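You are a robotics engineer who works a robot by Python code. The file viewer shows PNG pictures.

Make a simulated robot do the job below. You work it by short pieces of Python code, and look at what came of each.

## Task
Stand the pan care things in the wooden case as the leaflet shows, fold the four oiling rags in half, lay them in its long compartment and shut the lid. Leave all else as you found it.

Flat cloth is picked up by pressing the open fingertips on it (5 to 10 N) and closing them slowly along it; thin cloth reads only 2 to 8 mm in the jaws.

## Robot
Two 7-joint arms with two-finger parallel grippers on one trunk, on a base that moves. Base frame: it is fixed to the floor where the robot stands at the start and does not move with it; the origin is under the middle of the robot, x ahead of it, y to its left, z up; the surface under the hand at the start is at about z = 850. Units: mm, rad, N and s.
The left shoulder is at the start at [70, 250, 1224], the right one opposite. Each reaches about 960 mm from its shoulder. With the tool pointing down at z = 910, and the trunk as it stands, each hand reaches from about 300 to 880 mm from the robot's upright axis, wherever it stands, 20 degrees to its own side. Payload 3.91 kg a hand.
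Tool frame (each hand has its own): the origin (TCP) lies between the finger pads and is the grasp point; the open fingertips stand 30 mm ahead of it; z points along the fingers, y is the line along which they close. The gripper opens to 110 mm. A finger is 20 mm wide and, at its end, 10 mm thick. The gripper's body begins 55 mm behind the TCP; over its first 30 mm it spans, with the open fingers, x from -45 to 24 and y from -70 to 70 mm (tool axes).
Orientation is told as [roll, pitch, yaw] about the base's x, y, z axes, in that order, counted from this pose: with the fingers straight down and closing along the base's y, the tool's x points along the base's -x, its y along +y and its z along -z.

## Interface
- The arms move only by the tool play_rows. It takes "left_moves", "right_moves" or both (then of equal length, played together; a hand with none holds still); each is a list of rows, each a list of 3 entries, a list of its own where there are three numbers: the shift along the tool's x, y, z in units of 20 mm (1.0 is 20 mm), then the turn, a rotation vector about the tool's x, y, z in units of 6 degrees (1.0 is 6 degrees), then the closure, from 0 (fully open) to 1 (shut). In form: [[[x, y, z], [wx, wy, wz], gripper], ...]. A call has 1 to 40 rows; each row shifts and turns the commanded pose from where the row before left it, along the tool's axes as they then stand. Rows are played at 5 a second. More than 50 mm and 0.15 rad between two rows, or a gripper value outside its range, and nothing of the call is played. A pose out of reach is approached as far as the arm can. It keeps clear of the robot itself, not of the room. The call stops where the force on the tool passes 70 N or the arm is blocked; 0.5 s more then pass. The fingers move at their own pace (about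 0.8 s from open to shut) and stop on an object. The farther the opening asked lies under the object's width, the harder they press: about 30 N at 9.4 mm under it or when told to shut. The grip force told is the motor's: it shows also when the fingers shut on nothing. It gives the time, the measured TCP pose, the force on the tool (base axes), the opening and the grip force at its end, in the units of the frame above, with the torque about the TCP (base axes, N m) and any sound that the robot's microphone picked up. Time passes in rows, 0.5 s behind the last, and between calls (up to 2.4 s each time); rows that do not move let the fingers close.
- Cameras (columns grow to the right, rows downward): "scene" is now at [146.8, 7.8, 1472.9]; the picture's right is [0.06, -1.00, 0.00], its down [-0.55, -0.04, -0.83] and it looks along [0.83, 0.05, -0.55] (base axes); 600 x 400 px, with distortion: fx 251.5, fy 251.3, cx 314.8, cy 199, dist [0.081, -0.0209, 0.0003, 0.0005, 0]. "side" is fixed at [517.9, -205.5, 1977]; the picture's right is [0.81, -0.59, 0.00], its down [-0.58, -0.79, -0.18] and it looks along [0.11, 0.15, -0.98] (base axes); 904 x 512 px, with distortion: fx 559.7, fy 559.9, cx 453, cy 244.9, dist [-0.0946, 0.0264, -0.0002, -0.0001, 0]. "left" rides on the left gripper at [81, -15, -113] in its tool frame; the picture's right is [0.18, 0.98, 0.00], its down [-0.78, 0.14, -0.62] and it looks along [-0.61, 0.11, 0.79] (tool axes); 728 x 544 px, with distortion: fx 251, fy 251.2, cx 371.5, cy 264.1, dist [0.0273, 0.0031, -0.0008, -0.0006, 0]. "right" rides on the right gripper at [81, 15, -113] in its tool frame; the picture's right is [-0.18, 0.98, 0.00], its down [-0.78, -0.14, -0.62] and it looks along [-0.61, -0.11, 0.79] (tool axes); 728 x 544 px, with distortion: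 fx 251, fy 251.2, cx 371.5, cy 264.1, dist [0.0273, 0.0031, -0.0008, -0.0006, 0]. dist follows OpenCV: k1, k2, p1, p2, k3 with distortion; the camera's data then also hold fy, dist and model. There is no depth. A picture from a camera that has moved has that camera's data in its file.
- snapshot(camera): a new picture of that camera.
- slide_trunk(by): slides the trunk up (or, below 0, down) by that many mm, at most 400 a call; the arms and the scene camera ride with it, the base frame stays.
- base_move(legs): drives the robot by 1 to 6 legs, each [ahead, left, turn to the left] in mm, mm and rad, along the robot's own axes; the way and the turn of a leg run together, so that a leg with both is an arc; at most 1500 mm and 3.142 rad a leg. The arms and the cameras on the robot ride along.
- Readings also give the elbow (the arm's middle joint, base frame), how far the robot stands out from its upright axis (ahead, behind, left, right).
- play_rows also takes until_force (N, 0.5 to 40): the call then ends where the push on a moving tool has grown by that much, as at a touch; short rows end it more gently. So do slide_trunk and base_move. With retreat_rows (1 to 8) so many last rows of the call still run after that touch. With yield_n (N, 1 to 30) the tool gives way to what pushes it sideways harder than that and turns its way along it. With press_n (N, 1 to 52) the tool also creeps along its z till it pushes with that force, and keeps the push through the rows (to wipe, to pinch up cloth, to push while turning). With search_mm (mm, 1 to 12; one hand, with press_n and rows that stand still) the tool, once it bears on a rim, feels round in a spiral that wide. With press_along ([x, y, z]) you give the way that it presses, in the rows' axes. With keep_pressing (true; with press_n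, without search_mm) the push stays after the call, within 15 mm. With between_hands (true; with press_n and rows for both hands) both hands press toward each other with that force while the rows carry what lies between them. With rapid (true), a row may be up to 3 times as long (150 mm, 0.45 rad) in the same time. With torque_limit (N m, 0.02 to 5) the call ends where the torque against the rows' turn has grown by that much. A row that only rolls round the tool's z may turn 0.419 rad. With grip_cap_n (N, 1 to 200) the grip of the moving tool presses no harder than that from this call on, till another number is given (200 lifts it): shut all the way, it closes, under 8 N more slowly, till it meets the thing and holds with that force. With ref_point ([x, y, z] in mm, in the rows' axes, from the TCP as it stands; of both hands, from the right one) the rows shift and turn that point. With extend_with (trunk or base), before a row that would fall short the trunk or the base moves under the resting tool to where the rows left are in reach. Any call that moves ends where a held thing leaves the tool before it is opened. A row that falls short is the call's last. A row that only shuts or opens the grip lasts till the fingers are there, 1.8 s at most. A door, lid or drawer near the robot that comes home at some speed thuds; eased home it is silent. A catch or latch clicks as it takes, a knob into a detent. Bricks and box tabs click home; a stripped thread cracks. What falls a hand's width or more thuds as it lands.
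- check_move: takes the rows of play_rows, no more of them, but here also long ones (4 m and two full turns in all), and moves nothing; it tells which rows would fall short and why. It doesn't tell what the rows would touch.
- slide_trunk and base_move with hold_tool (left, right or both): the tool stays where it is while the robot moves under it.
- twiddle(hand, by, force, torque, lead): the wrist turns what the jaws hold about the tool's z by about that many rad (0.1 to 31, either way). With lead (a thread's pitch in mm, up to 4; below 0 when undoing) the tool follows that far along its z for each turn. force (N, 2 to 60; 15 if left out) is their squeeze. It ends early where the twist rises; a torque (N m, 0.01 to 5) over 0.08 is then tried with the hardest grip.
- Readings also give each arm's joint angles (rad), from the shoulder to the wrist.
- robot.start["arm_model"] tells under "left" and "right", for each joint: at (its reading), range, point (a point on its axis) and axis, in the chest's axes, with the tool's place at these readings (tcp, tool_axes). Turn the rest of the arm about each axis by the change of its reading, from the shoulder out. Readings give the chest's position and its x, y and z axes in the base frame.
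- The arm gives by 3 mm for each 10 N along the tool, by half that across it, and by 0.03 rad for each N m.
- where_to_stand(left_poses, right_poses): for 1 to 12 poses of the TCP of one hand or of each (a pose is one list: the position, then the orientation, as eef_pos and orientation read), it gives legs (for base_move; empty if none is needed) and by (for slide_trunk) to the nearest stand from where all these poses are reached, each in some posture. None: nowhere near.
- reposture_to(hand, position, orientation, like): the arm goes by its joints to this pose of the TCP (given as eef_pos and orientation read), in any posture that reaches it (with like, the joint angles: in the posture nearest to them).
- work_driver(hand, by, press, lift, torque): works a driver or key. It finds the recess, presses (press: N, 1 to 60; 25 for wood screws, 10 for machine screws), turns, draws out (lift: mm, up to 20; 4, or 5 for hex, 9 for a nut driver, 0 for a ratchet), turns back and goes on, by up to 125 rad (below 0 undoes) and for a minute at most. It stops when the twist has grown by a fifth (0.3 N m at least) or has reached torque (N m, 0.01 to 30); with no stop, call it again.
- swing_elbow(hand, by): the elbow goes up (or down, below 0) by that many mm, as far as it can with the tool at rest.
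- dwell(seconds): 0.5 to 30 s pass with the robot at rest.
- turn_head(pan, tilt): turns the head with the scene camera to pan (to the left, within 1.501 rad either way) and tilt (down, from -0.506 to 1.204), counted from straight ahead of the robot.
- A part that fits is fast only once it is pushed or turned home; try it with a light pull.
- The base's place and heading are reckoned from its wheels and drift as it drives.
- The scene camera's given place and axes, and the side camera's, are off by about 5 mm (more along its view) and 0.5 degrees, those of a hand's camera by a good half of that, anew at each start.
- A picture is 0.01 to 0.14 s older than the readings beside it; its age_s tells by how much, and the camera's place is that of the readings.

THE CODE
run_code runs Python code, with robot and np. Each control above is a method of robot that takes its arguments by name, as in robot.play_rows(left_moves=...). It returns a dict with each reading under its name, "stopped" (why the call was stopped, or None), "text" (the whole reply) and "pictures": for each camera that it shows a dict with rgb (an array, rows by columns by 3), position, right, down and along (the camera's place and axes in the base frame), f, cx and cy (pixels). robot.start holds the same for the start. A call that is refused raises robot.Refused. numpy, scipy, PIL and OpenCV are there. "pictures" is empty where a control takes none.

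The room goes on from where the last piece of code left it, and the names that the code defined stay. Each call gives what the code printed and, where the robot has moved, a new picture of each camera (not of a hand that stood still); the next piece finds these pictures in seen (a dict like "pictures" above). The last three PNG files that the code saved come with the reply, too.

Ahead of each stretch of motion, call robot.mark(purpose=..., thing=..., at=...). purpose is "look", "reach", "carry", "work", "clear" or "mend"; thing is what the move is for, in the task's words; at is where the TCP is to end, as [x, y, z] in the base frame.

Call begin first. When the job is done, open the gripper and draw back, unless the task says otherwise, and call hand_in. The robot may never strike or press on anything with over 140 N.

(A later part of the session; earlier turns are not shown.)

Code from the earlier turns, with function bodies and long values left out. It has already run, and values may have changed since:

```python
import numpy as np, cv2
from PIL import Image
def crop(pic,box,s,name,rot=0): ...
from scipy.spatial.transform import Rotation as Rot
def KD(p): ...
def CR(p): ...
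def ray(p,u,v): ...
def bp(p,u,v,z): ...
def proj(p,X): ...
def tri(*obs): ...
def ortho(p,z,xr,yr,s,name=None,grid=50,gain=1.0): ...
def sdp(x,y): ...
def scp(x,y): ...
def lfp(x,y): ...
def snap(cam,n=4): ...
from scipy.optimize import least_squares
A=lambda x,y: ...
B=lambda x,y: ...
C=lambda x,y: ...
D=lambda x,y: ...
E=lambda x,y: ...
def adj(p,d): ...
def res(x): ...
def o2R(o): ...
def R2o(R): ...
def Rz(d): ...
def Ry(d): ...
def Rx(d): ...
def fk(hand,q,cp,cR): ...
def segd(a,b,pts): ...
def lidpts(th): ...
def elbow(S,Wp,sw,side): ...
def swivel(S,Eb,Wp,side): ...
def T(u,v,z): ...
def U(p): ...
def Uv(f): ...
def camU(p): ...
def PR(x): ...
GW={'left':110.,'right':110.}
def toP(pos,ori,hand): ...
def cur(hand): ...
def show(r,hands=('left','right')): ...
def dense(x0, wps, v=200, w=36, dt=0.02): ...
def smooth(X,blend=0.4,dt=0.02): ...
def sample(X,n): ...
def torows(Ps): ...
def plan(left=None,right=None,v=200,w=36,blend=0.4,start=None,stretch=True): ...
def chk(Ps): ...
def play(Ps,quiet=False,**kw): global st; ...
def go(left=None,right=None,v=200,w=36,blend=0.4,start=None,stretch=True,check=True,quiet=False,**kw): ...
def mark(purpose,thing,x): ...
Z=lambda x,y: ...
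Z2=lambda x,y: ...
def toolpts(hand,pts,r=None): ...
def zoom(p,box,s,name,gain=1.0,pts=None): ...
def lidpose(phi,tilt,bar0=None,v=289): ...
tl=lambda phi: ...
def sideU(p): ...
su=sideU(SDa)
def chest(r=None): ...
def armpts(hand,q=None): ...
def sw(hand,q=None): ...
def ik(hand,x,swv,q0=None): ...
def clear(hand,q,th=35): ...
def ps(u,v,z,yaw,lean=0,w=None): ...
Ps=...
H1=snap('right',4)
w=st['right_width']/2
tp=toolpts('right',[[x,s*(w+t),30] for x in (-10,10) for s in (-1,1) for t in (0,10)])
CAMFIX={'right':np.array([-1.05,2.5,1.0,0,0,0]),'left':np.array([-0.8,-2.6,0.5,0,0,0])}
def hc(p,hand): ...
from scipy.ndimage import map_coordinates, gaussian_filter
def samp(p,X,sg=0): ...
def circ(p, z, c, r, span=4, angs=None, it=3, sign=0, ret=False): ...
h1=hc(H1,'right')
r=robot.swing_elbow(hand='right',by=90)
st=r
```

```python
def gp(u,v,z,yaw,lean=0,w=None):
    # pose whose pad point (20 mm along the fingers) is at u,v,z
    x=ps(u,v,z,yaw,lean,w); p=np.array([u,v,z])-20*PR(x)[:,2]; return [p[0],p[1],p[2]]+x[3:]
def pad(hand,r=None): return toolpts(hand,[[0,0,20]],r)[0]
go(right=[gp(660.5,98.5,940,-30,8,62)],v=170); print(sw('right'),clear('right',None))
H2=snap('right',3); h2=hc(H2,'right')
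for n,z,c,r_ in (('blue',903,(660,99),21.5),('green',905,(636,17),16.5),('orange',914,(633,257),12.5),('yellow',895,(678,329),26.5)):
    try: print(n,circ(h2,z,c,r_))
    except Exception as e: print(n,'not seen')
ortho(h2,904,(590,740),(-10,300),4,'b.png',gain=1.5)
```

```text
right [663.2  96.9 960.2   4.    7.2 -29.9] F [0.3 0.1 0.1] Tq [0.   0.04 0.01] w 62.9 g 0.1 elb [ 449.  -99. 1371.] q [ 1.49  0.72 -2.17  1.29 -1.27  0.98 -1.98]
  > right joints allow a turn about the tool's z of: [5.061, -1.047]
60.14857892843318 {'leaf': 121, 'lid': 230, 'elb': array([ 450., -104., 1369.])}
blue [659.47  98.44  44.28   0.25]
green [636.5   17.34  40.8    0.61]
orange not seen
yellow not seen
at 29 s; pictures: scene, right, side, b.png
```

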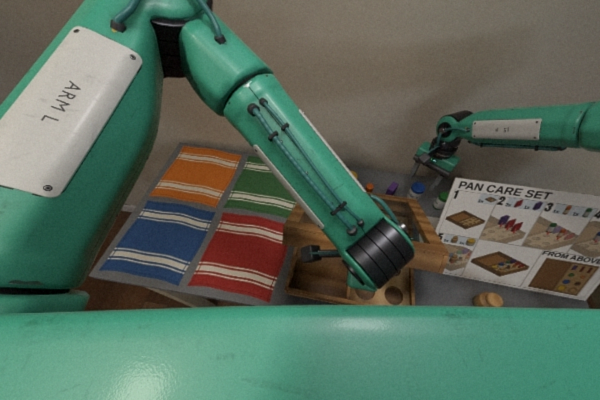

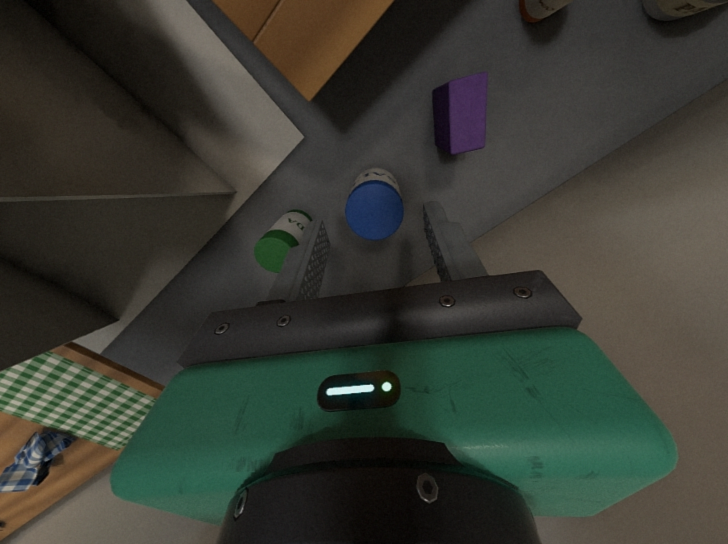

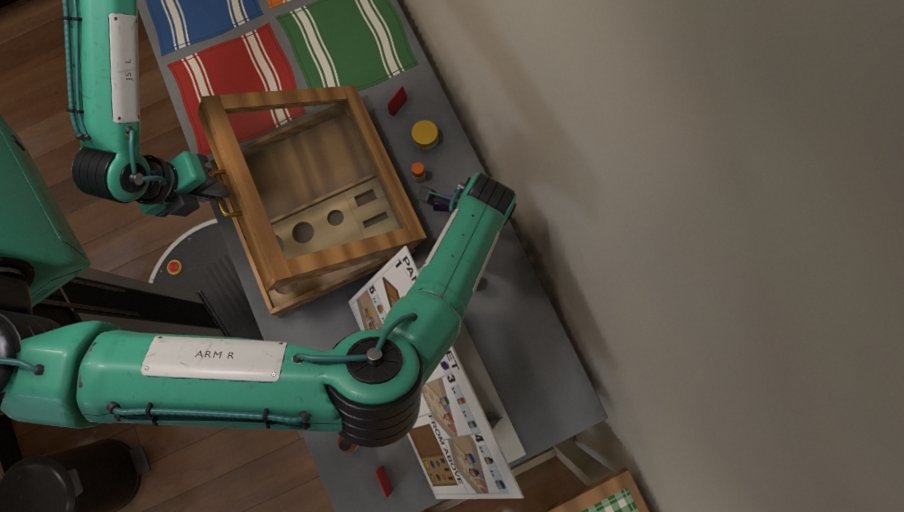

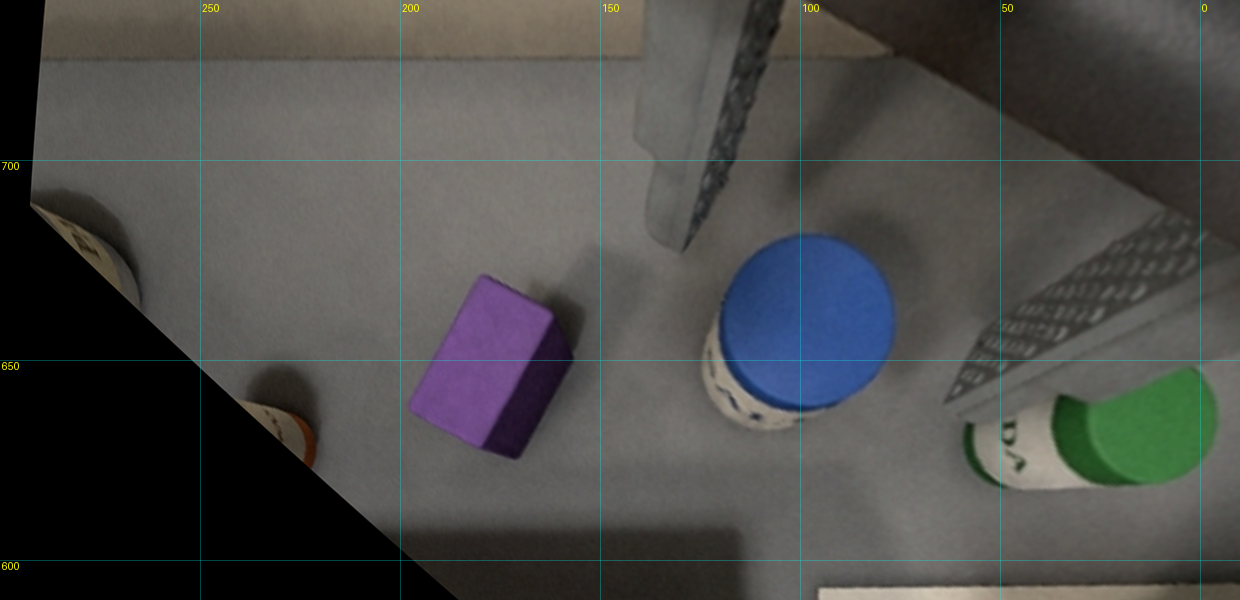

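```python
def grip(hand,cap=15,w=0,wait=0.4,**kw):
    global st
    r=robot.play_rows(**{hand+'_moves':[[[0,0,0],[0,0,0],float(1-w/110)]]*max(1,int(wait/0.2))},grip_cap_n=cap,**kw); st=r; GW[hand]=w; show(r,(hand,)); return r
def touch(hand,dz,speed=12,f=3,**kw):
    c=cur(hand); t=c.copy(); t[2]+=dz
    return go(**{hand:[list(t)]},v=speed,blend=0.02,check=False,until_force=f,**kw)
go(right=[gp(659.7,98.5,891,-30,8,60)],v=100,blend=0.3); print(sw('right'),clear('right',None))
grip('right',15)
mark("carry","blue-lidded jar",gp(255,-50,891,-30,8))
go(right=[(gp(660,98,930,-30,8),120),gp(645,90,1150,-30,8),gp(560,40,1195,-30,8),gp(420,-10,1160,-30,8),gp(255,-50,990,-30,8),(gp(255,-50,899,-30,8),130)],v=215,blend=0.5)
```

```text
right [662.   97.5 909.7   3.7   6.7 -29.9] F [ 0.1 -0.3  0.3] Tq [ 0.03  0.01 -0.01] w 59.9 g 0.0 elb [ 452.  -84. 1338.] q [ 1.39  0.67 -2.16  1.2  -1.29  0.92 -2.  ]
  > right joints allow a turn about the tool's z of: [5.061, -0.873]
58.94673278609829 {'leaf': 88, 'lid': 188, 'elb': array([ 453.,  -89., 1337.])}
right [662.2  97.2 909.8   3.9   6.7 -30.3] F [0.6 0.3 0.9] Tq [-0.08  0.01  0.02] w 42.6 g 14.7 elb [ 451.  -84. 1337.] q [ 1.39  0.67 -2.15  1.2  -1.28  0.92 -2.  ]
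  > left_mean force: [-5.13, -5.03, 1.74]
  > right_mean force: [0.21, -0.11, 0.48]
  > right joints allow a turn about the tool's z of: [5.061, -0.873]
right [257.5 -52.8 918.6   4.1   6.9 -29.8] F [ 0.   0.3 -0.9] Tq [-0.05  0.    0.01] w 42.6 g 13.9 elb [ 193. -300. 1381.] q [ 1.12  1.54 -2.23  2.22 -2.28  0.76 -1.48]
  > right joints allow a turn about the tool's z of: [4.363, -1.396]
at 37 s; pictures: scene, right, side
```

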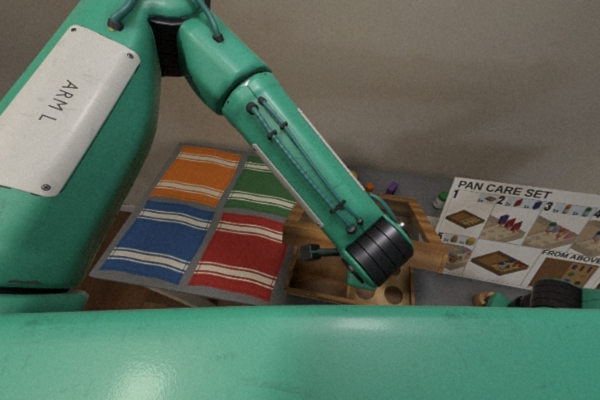

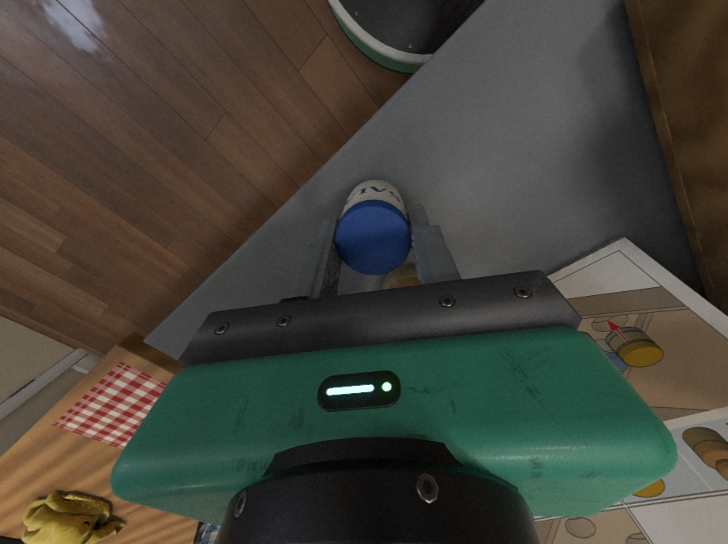

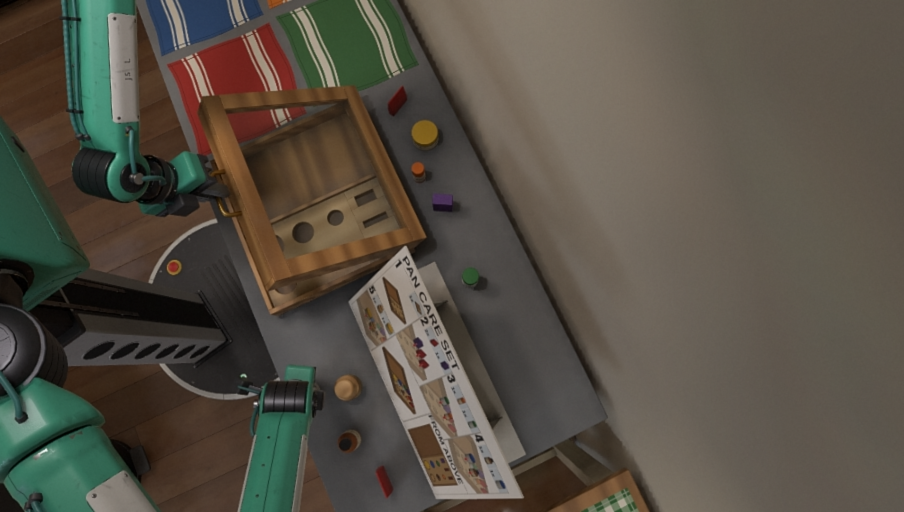

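```python
SDb=snap('side',3)
r=touch('right',-14); print(pad('right'))
c=cur('right'); STG={'blue':pad('right')}
mark("clear","blue-lidded jar",gp(255,-50,960,-30,8))
go(right=[[None]*6+[60]],blend=0.1,check=False,quiet=True)
mark("reach","purple block",gp(649.8,179.6,892,-28.5,6))
go(right=[(gp(255,-50,990,-30,8),170),gp(420,-10,1150,-30,8,45),gp(560,70,1180,-30,7),gp(640,170,1120,-28.5,6),(gp(649.8,179.6,935,-28.5,6,40),180)],v=215,blend=0.5)
print(sw('right'),clear('right',None))
H3=snap('right',3); h3=hc(H3,'right')
for n,z,c,r_ in (('orange',914,(633,257),12.5),('yellow',895,(678,329),26.5)):
    try: print(n,circ(h3,z,c,r_))
    except Exception as e: print(n,'not seen')
ortho(h3,904,(590,740),(130,400),4,'b.png',gain=1.5)
```

```text
STOPPED: stopped in row 4 (right hand): the force on the tool changed by as much as was asked; the commanded pose now lies on the row's line, as far along as the tool got
right [258.  -52.7 913.8   4.1   7.  -29.8] F [-0.7  0.4  0.5] Tq [-0.05  0.03  0.  ] w 42.6 g 14.8 elb [ 197. -299. 1379.] q [ 1.11  1.52 -2.24  2.21 -2.29  0.75 -1.47]
  > right joints allow a turn about the tool's z of: [4.363, -1.571]
  > stopped in row 4 (right hand): the force on the tool changed by as much as was asked; the commanded pose now lies on the row's line, as far along as the tool got
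[255.597 -51.267 893.999]
right [651.7 177.8 955.5   3.    5.4 -28.4] F [-0.   0.2 -0.1] Tq [-0.03  0.   -0.01] w 41.6 g 0.0 elb [ 436.  -88. 1287.] q [ 1.21  0.68 -1.66  1.34 -1.68  1.21 -1.78]
  > right joints allow a turn about the tool's z of: [4.712, -1.222]
84.96677666804683 {'leaf': 92, 'lid': 211, 'elb': array([ 439.,  -92., 1285.])}
orange [632.06 257.62  23.86   0.01]
yellow [677.29 328.32  52.23   0.1 ]
at 44 s; pictures: scene, right, side, b.png
```

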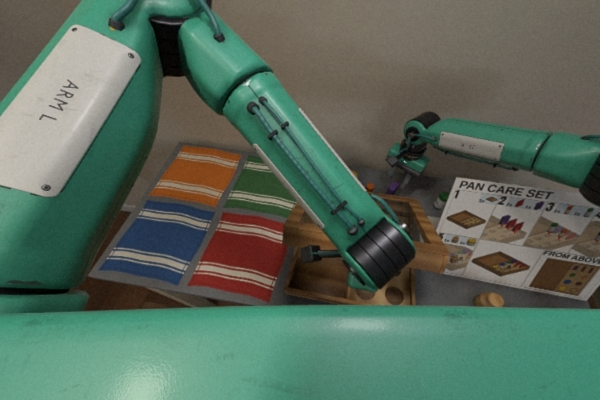

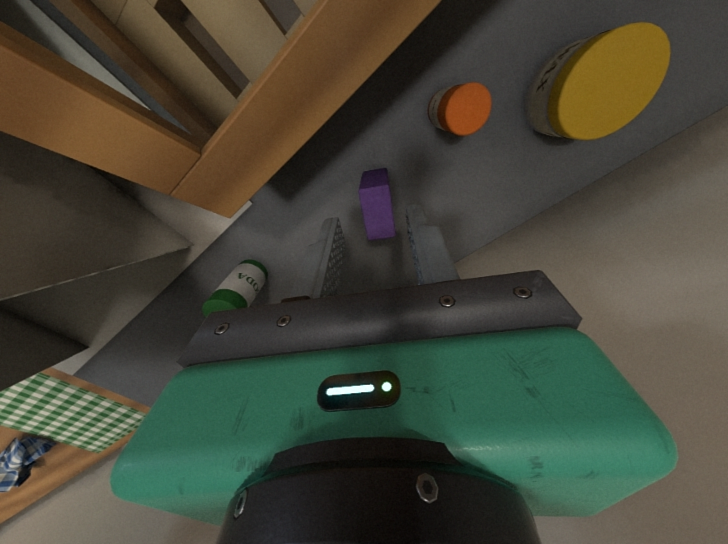

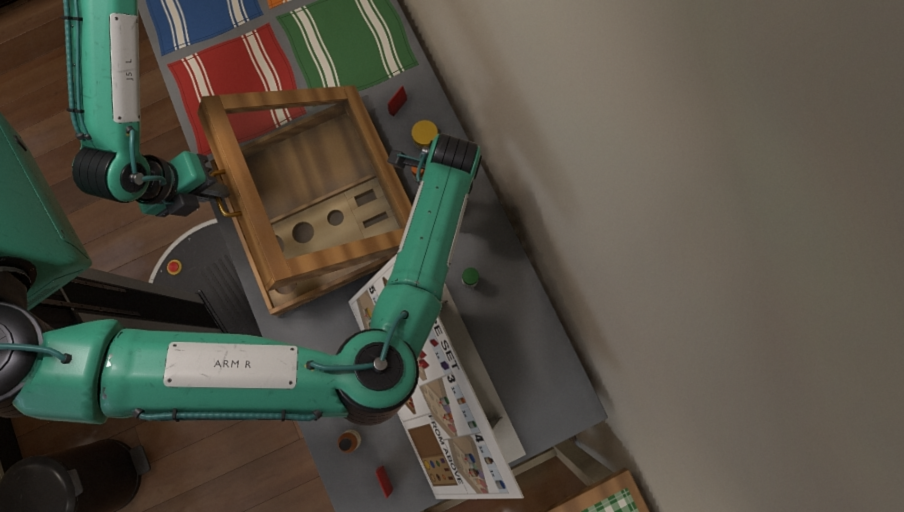

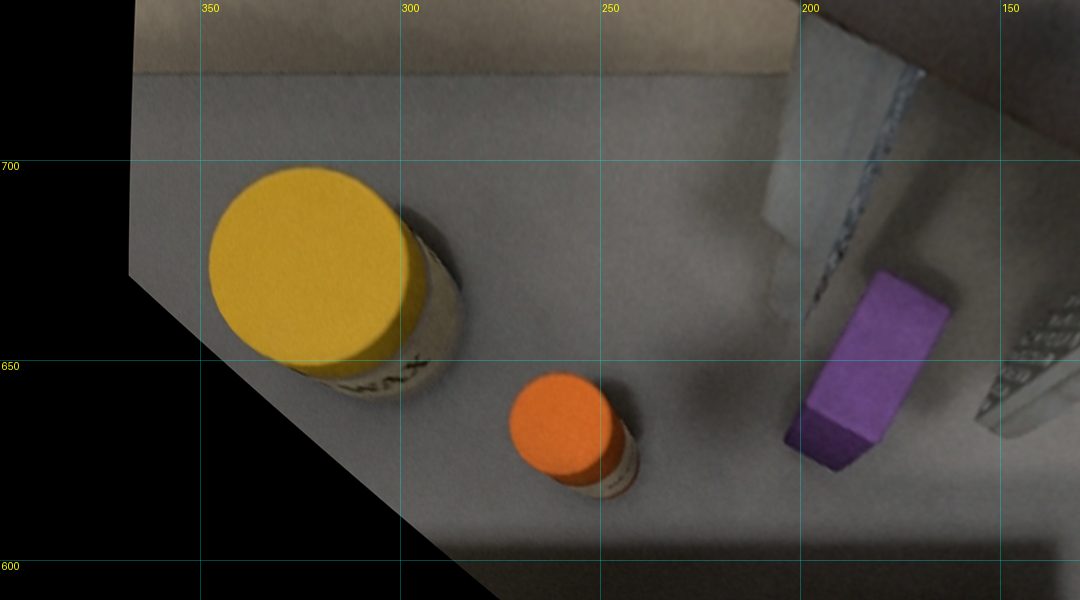

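```python
r=robot.swing_elbow(hand='right',by=90); st=r; print(sw('right'),clear('right',None))
go(right=[gp(650.8,180,893,-28.5,6,36)],v=100,blend=0.3); print(sw('right'),clear('right',None))
grip('right',12); pz=pad('right')[2]
mark("carry","purple block",gp(345,15,895,-28.5,6))
go(right=[(gp(651,180,930,-28.5,6),120),gp(640,165,1140,-28.5,6),gp(555,60,1195,-28.5,6),gp(430,15,1170,-28.5,6),gp(345,15,1020,-28.5,6),(gp(345,15,pz+9,-28.5,6),130)],v=215,blend=0.5)
r=touch('right',-14); print(pad('right'))
```

```text
57.69366926087321 {'leaf': 121, 'lid': 215, 'elb': array([ 474.,  -51., 1376.])}
right [652.5 178.  913.1   2.9   5.1 -28.6] F [-0.1  0.2  0.2] Tq [-0.02 -0.    0.  ] w 35.5 g 0.0 elb [ 467.  -43. 1336.] q [ 1.4   0.56 -2.14  1.25 -1.38  0.92 -1.82]
  > right joints allow a turn about the tool's z of: [4.887, -1.047]
61.613249076742214 {'leaf': 89, 'lid': 180, 'elb': array([ 470.,  -48., 1334.])}
right [652.5 177.9 913.8   2.8   4.9 -28.6] F [-0.1 -0.   0. ] Tq [ 0.    0.   -0.01] w 21.7 g 11.3 elb [ 468.  -45. 1337.] q [ 1.4   0.57 -2.15  1.26 -1.38  0.91 -1.82]
  > left_mean force: [-0.73, -4.1, -2.41]
  > right_mean force: [0.03, 0.06, -0.02]
  > right joints allow a turn about the tool's z of: [4.887, -1.047]
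right [346.1  15.  923.3   3.1   5.4 -28.6] F [ 0.1  0.  -0.7] Tq [-0.01  0.02  0.  ] w 21.7 g 11.6 elb [ 274. -266. 1350.] q [ 1.18  1.31 -2.12  2.15 -2.16  0.89 -1.4 ]
  > right joints allow a turn about the tool's z of: [4.538, -1.745]
STOPPED: stopped in row 5 (right hand): the force on the tool changed by as much as was asked; the commanded pose now lies on the row's line, as far along as the tool got
right [346.3  14.7 917.1   3.    5.3 -28.7] F [-0.  -0.3  0.3] Tq [-0.03  0.01 -0.01] w 21.7 g 11.4 elb [ 277. -265. 1347.] q [ 1.17  1.3  -2.12  2.14 -2.16  0.88 -1.4 ]
  > right joints allow a turn about the tool's z of: [4.538, -1.745]
  > stopped in row 5 (right hand): the force on the tool changed by as much as was asked; the commanded pose now lies on the row's line, as far along as the tool got
[344.484  15.755 897.212]
at 56 s; pictures: scene, right, side
```

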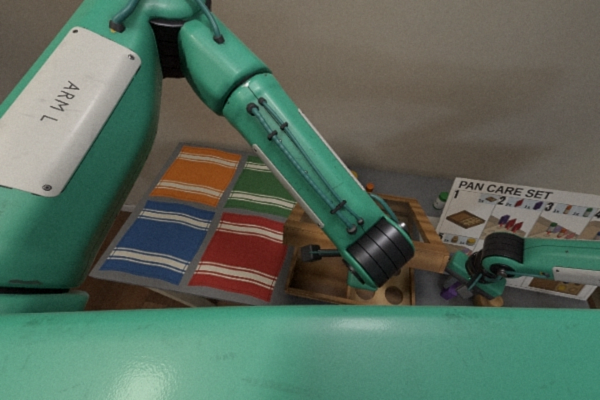

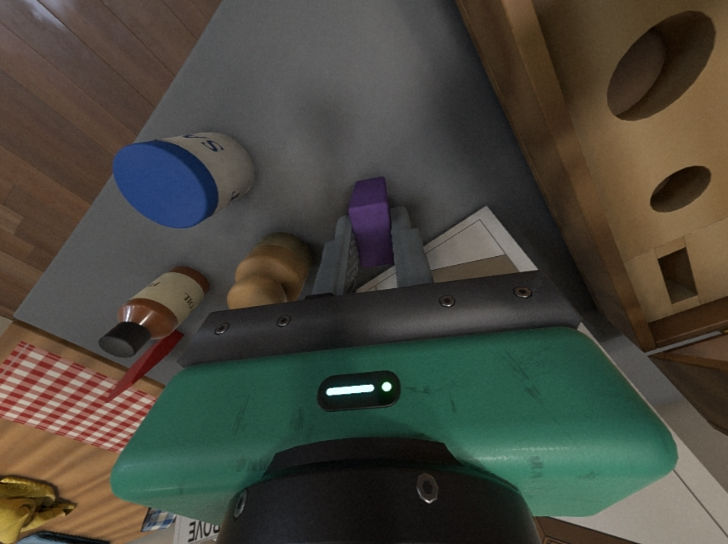

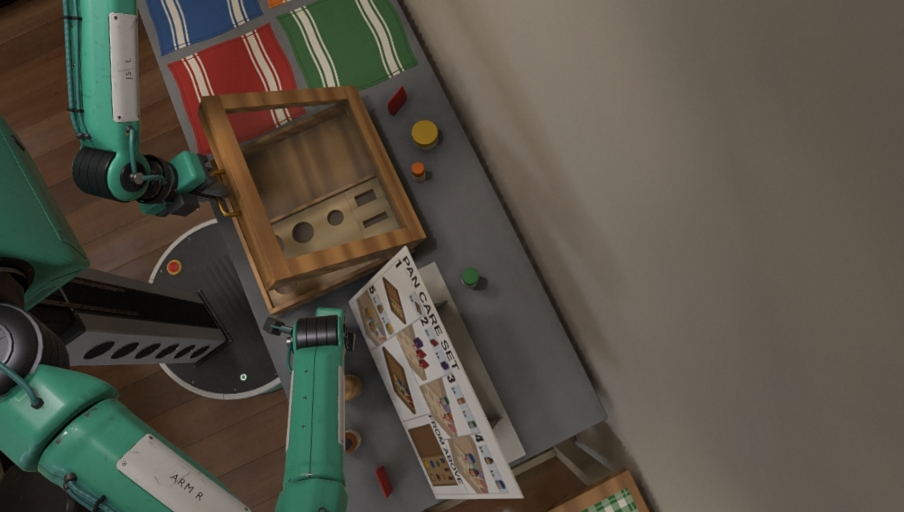

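```python
H4=snap('right',3); h4=hc(H4,'right'); STG['purple']=pad('right')
mark("clear","purple block",gp(345,15,1000,-28.5,6))
go(right=[[None]*6+[38]],blend=0.1,check=False,quiet=True)
mark("reach","orange bottle",gp(632.1,257.6,902,-30,4))
go(right=[(gp(345,15,1010,-28.5,6),170),gp(430,15,1155,-29,6,44),gp(560,90,1180,-30,5),gp(625,240,1110,-30,4),(gp(632.1,257.6,945,-30,4,42),180)],v=215,blend=0.5)
print(sw('right'),clear('right',None))
H5=snap('right',3); h5=hc(H5,'right')
for n,z,c,r_ in (('orange',914,(633,257),12.5),('yellow',895,(678,329),26.5)): print(n,circ(h5,z,c,r_))
ortho(h5,904,(590,740),(200,470),4,'b.png',gain=1.5)
```

```text
right [633.3 257.4 965.7   2.3   3.5 -30. ] F [0.  0.3 0.1] Tq [-0.03  0.01 -0.01] w 43.5 g 0.0 elb [ 466.  -38. 1312.] q [ 1.32  0.55 -1.83  1.38 -1.65  1.14 -1.57]
  > right joints allow a turn about the tool's z of: [4.538, -1.396]
79.8141759963872 {'leaf': 122, 'lid': 209, 'elb': array([ 467.,  -40., 1311.])}
orange [630.84 260.26  23.75   0.08]
yellow [675.79 330.54  51.92   0.1 ]
at 61 s; pictures: scene, right, side, b.png
```

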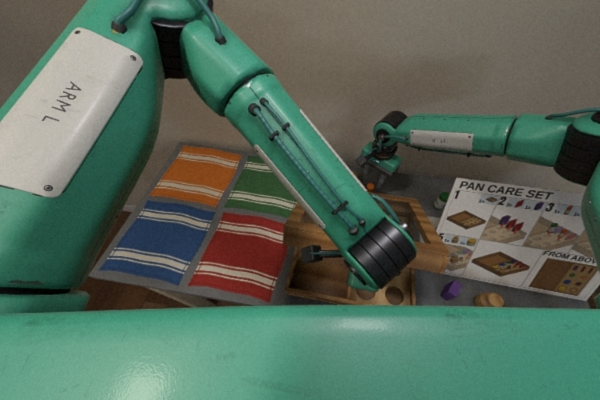

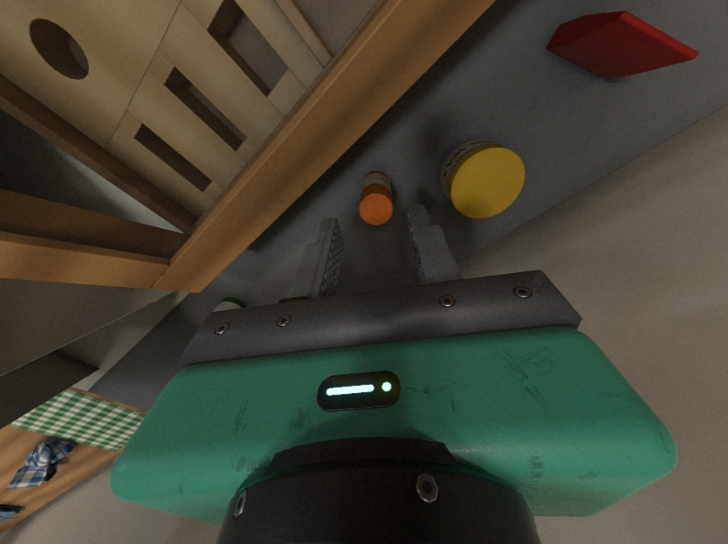

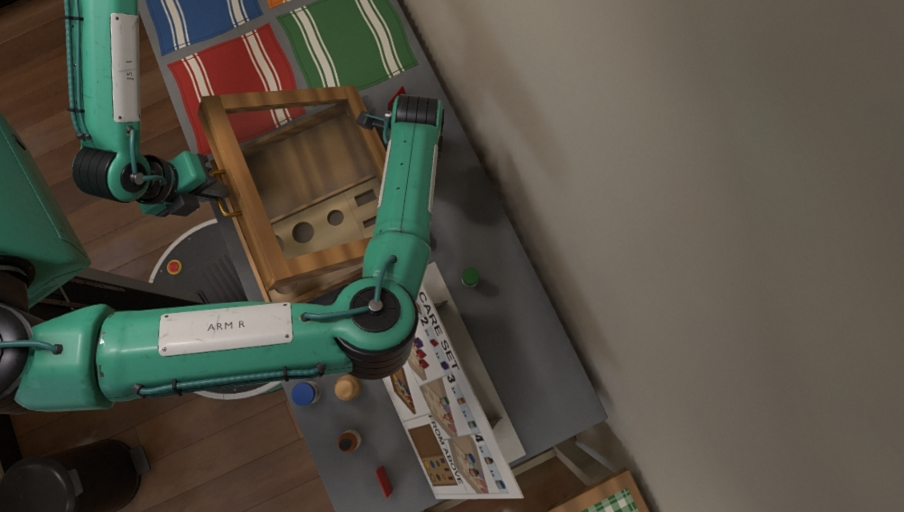

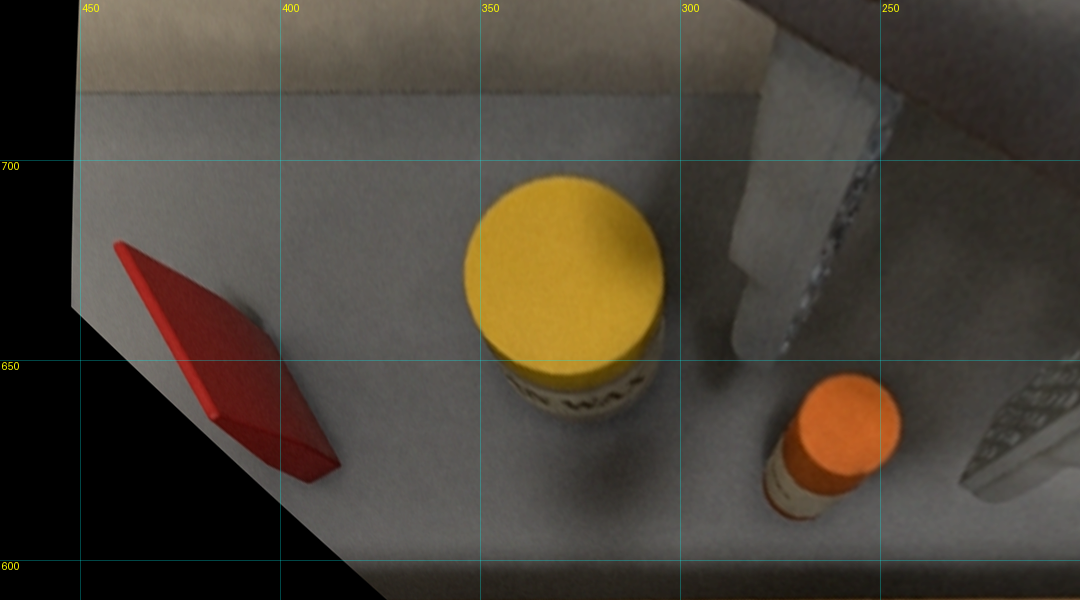

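```python
go(right=[gp(631,259.7,903,-30,4,40)],v=100,blend=0.3); print(sw('right'),clear('right',None))
grip('right',14); pz=pad('right')[2]
mark("carry","orange bottle",gp(245,-118,905,-30,4))
go(right=[(gp(631,259,940,-30,4),120),gp(625,230,1120,-30,4),gp(555,80,1205,-30,4),gp(420,-30,1170,-30,4),gp(245,-118,1010,-30,4),(gp(245,-118,pz+9,-30,4),130)],v=215,blend=0.5)
r=touch('right',-14); STG['orange']=pad('right'); print(pad('right'))
assert r['stopped']
H6=snap('right',3); h6=hc(H6,'right')
mark("clear","orange bottle",gp(245,-118,1000,-30,4))
go(right=[[None]*6+[42]],blend=0.1,check=False,quiet=True)
mark("reach","yellow wax tin",gp(676,330.5,884,-20,0))
go(right=[(gp(245,-118,1000,-30,4),170),gp(420,-30,1150,-28,3,60),gp(560,100,1180,-25,2,72),gp(665,310,1080,-20,0),(gp(676,330.5,930,-20,0,72),180)],v=215,blend=0.5)
print(sw('right'),clear('right',None))
H7=snap('right',3); h7=hc(H7,'right')
print(circ(h7,895,(676,330),26))
ortho(h7,904,(590,740),(250,480),4,'b.png',gain=1.5)
zoom(H6,(0,0,728,330),1.8,'a.png',1.3)
```

```text
right [632.4 258.9 922.8   1.9   3.1 -30. ] F [-0.1  0.2  0. ] Tq [-0.01 -0.01 -0.01] w 40.7 g 0.1 elb [ 463.  -24. 1288.] q [ 1.25  0.51 -1.84  1.31 -1.68  1.09 -1.58]
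  > right joints allow a turn about the tool's z of: [4.538, -1.396]
79.38319309561105 {'leaf': 95, 'lid': 173, 'elb': array([ 465.,  -26., 1287.])}
right [632.  258.4 922.6   1.7   3.4 -30. ] F [0.1 0.  0.2] Tq [-0.   -0.05 -0.01] w 23.8 g 14.5 elb [ 463.  -23. 1288.] q [ 1.25  0.51 -1.84  1.31 -1.68  1.1  -1.58]
  > left_mean force: [-1.13, 0.01, -0.88]
  > right_mean force: [-0.05, 0.2, -0.06]
  > right joints allow a turn about the tool's z of: [4.538, -1.396]
right [ 247.3 -120.2  930.9    2.3    3.5  -29.9] F [-0.2  0.4 -0.1] Tq [-0.04 -0.01  0.  ] w 23.8 g 14.7 elb [ 129. -310. 1417.] q [ 1.05  1.72 -2.17  2.19 -2.27  0.69 -1.68]
  > right joints allow a turn about the tool's z of: [4.712, -1.396]
STOPPED: stopped in row 5 (right hand): the force on the tool changed by as much as was asked; the commanded pose now lies on the row's line, as far along as the tool got
right [ 246.7 -119.9  925.6    2.3    3.5  -29.9] F [-0.1  0.3 -0.4] Tq [-0.03 -0.01  0.01] w 23.8 g 13.8 elb [ 134. -310. 1414.] q [ 1.05  1.71 -2.18  2.18 -2.28  0.68 -1.66]
  > right joints allow a turn about the tool's z of: [4.712, -1.396]
  > stopped in row 5 (right hand): the force on the tool changed by as much as was asked; the commanded pose now lies on the row's line, as far along as the tool got
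[ 245.471 -119.133  905.653]
right [676.3 329.7 952.6   0.4  -0.1 -20.2] F [-0.2 -0.1 -0.1] Tq [ 0.02 -0.02 -0.01] w 71.2 g 0.0 elb [ 466.   41. 1257.] q [ 1.18  0.35 -1.59  1.12 -1.84  1.27 -1.78]
  > right joints allow a turn about the tool's z of: [5.236, -1.222]
93.5325518033456 {'leaf': 122, 'lid': 197, 'elb': array([ 468.,   38., 1256.])}
[677.08 332.37  51.65   0.1 ]
at 78 s; pictures: scene, right, side, b.png, a.png
```

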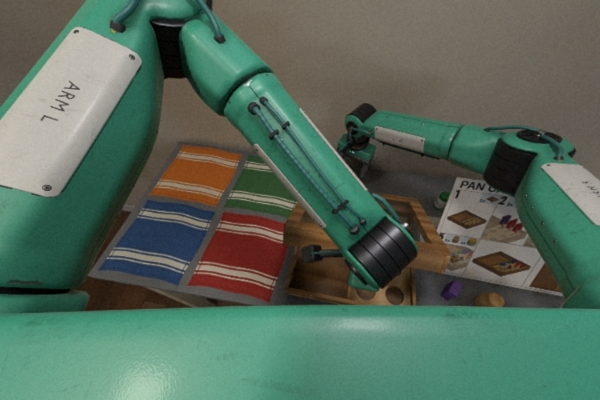

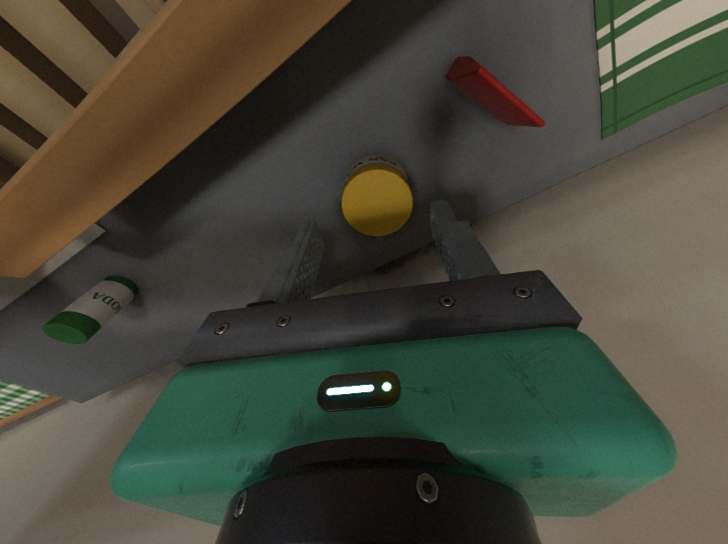

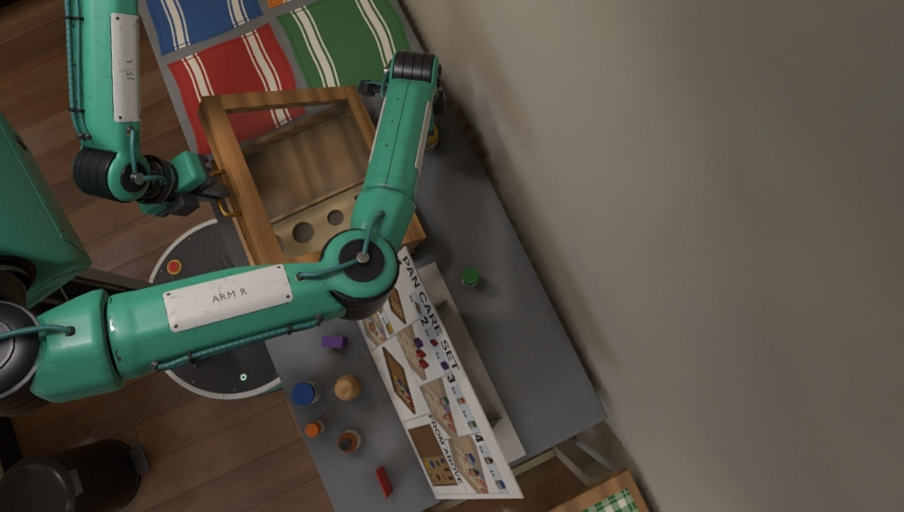

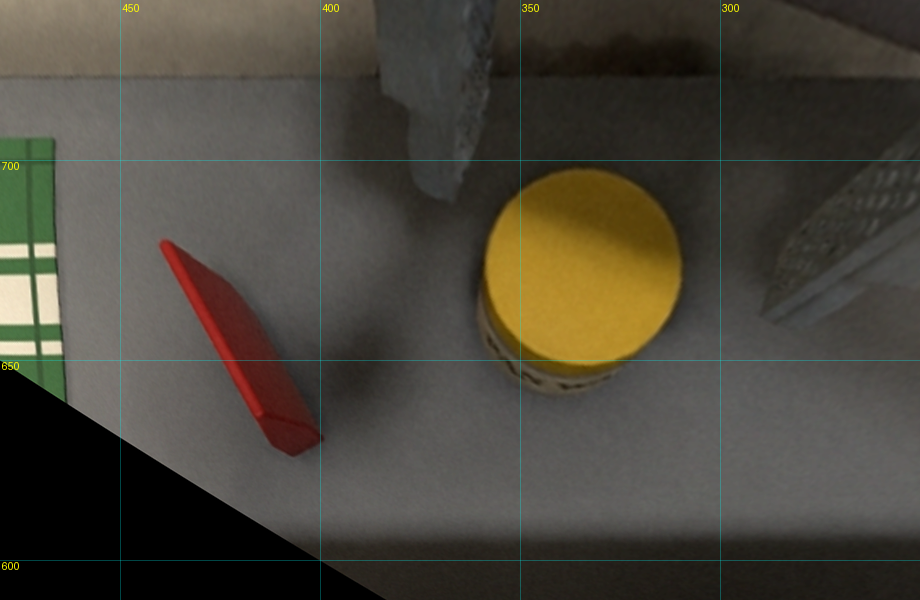

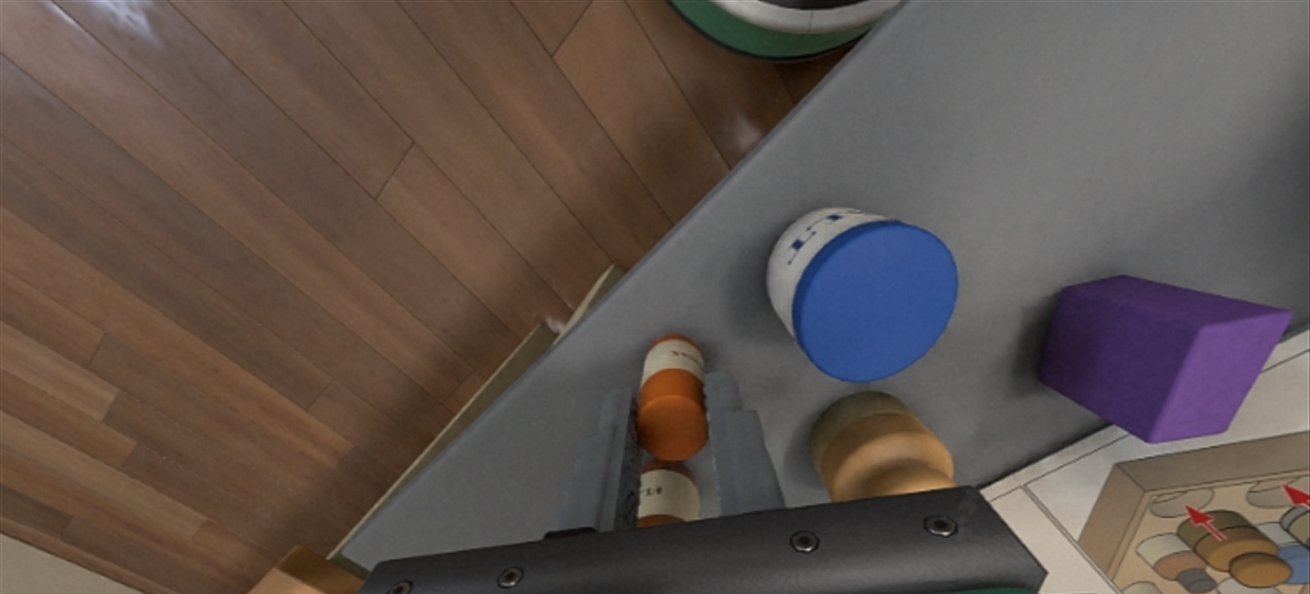

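```python
go(right=[gp(677,332.3,885,-20,0,68)],v=100,blend=0.3); print(sw('right'),clear('right',None))
grip('right',16); pz=pad('right')[2]
mark("carry","yellow wax tin",gp(262,30,888,-20,0))
go(right=[(gp(677,332,925,-20,0),120),gp(660,300,1090,-20,0),gp(560,90,1195,-20,0),gp(420,20,1160,-20,0),gp(262,28,1010,-20,0),(gp(262,28,pz+9,-20,0),130)],v=215,blend=0.5)
r=touch('right',-14); STG['yellow']=pad('right'); print(pad('right'))
assert r['stopped']
H8=snap('right',3); h8=hc(H8,'right')
mark("clear","yellow wax tin",gp(262,28,1000,-20,0))
go(right=[[None]*6+[68]],blend=0.1,check=False,quiet=True)
mark("reach","red scraper",gp(657.5,427,890,29,0))
wp=[(gp(262,28,1000,-20,0),170),gp(420,15,1150,-20,0,60),gp(560,110,1180,-10,0,45),gp(650,400,1060,25,0,36),(gp(657.5,427,940,29,0,34),160)]
print(chk(plan(right=wp+[gp(657.5,427,885,29,0,34)],v=215,blend=0.5)))
```

```text
right [677.4 333.3 905.4  -0.1  -0.2 -19.8] F [-0.2  0.3  0.1] Tq [-0.03 -0.02  0.01] w 68.2 g 0.1 elb [ 459.   63. 1235.] q [ 1.13  0.29 -1.61  1.   -1.86  1.21 -1.83]
  > right joints allow a turn about the tool's z of: [5.236, -1.047]
93.39592189308652 {'leaf': 106, 'lid': 170, 'elb': array([ 461.,   61., 1234.])}
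right [677.4 333.  904.9   0.    0.  -19.7] F [ 0.6 -0.3  0.5] Tq [-0.05 -0.01 -0.01] w 53.2 g 13.6 elb [ 459.   63. 1235.] q [ 1.13  0.29 -1.61  0.99 -1.86  1.21 -1.84]
  > left_mean force: [-1.33, -0.47, -0.74]
  > right_mean force: [-0.2, -0.02, 0.14]
  > right joints allow a turn about the tool's z of: [5.236, -1.047]
NOT PLAYED: right hand would fall short: row 20, 21, 22 (row 20: joint 4 at its end (1 is at the shoulder); short by 29.0 mm and 0.0 rad; another posture of the arm reaches the last pose; with extend_with the robot looks for a place from which the rows are in reach)
Traceback (most recent call last):
  File "code26", line 5, in <module>
    go(right=[(gp(677,332,925,-20,0),120),gp(660,300,1090,-20,0),gp(560,90,1195,-20,0),gp(420,20,1160,-20,0),gp(262,28,1010,-20,0),(gp(262,28,pz+9,-20,0),130)],v=215,blend=0.5)
    ~~^^^^^^^^^^^^^^^^^^^^^^^^^^^^^^^^^^^^^^^^^^^^^^^^^^^^^^^^^^^^^^^^^^^^^^^^^^^^^^^^^^^^^^^^^^^^^^^^^^^^^^^^^^^^^^^^^^^^^^^^^^^^^^^^^^^^^^^^^^^^^^^^^^^^^^^^^^^^^^^^^^^^^^^^^^
  File "code12", line 75, in go
    if not c.startswith('every row'): print('NOT PLAYED:',c); raise RuntimeError(c)
                                                              ^^^^^^^^^^^^^^^^^^^^^
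RuntimeError: right hand would fall short: row 20, 21, 22 (row 20: joint 4 at its end (1 is at the shoulder); short by 29.0 mm and 0.0 rad; another posture of the arm reaches the last pose; with extend_with the robot looks for a place from which the rows are in reach)
at 80 s; pictures: scene, right, side
```

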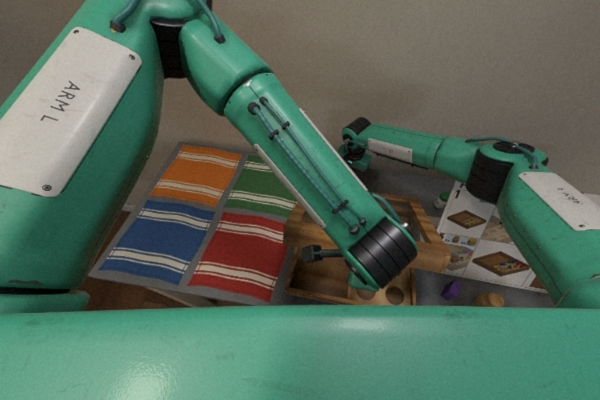

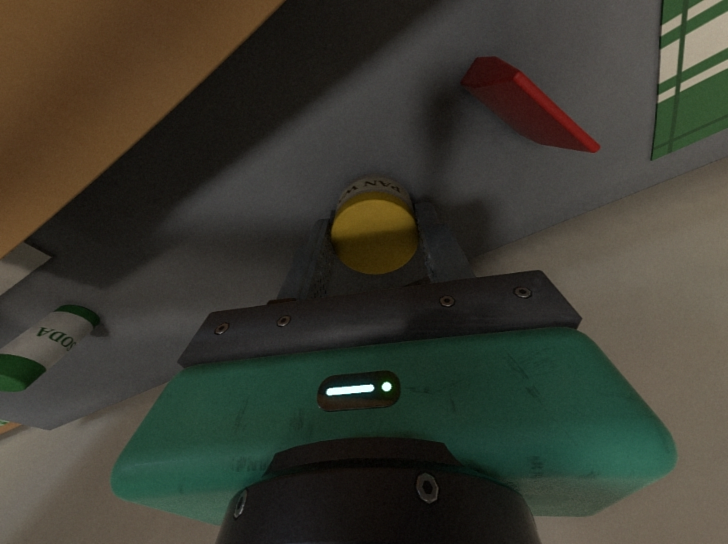

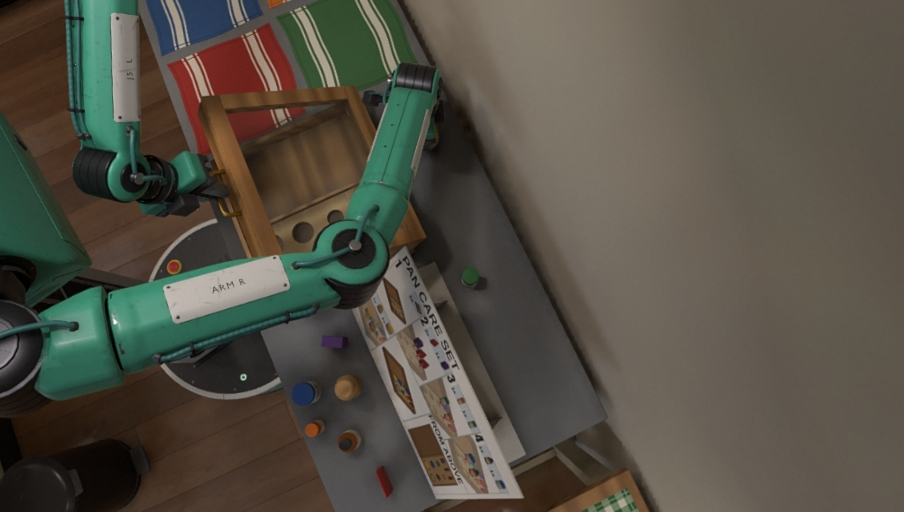

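```python
H7b=snap('right',3); h7b=hc(H7b,'right')
go(right=[(gp(677,332,925,-20,0),120),gp(660,300,1090,-20,0),gp(570,90,1195,-20,0),gp(450,15,1160,-20,0),gp(335,22,990,-20,0),gp(268,28,940,-20,0),(gp(262,28,pz+9,-20,0),110)],v=215,blend=0.5)
r=touch('right',-14); STG['yellow']=pad('right'); print(pad('right'))
assert r['stopped']
H8=snap('right',3); h8=hc(H8,'right')
wp=[(gp(264,28,945,-20,0),150),gp(335,22,990,-20,0),gp(450,15,1150,-20,0,60),gp(570,110,1180,-10,0,45),gp(650,400,1060,25,0,36),(gp(657.5,427,940,29,0,34),160)]
print(chk(plan(right=wp+[gp(657.5,427,885,29,0,34)],v=215,blend=0.5)))
ims=[zoom(H5,(530,0,720,100),5,None,2.2),zoom(H7,(420,40,610,140),5,None,2.2),zoom(H7b,(440,50,630,160),5,None,2.5)]
def vstack(ims,name):
    o=Image.new('RGB',(max(i.width for i in ims),sum(i.height for i in ims))); y=0
    for i in ims: o.paste(i,(0,y)); y+=i.height
    o.save(name)
vstack(ims,'a.png')
```

```text
right [261.   28.3 915.2  -0.2   0.1 -20.2] F [ 0.1  0.2 -0.7] Tq [-0.03  0.03 -0.01] w 53.2 g 14.1 elb [ 244. -274. 1318.] q [ 0.78  1.32 -1.92  2.32 -2.62  1.02 -1.23]
  > right joints allow a turn about the tool's z of: [4.363, -1.92]
STOPPED: stopped in row 5 (right hand): the force on the tool changed by as much as was asked; the commanded pose now lies on the row's line, as far along as the tool got
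right [261.2  27.5 908.3  -0.2   0.1 -20.3] F [-0.2  0.3 -0.7] Tq [-0.04 -0.01  0.  ] w 53.2 g 13.3 elb [ 246. -272. 1315.] q [ 0.77  1.31 -1.92  2.31 -2.63  1.   -1.23]
  > right joints allow a turn about the tool's z of: [4.363, -1.92]
  > stopped in row 5 (right hand): the force on the tool changed by as much as was asked; the commanded pose now lies on the row's line, as far along as the tool got
[261.199  27.404 888.3  ]
every row is in reach
at 88 s; pictures: scene, right, side, a.png
```

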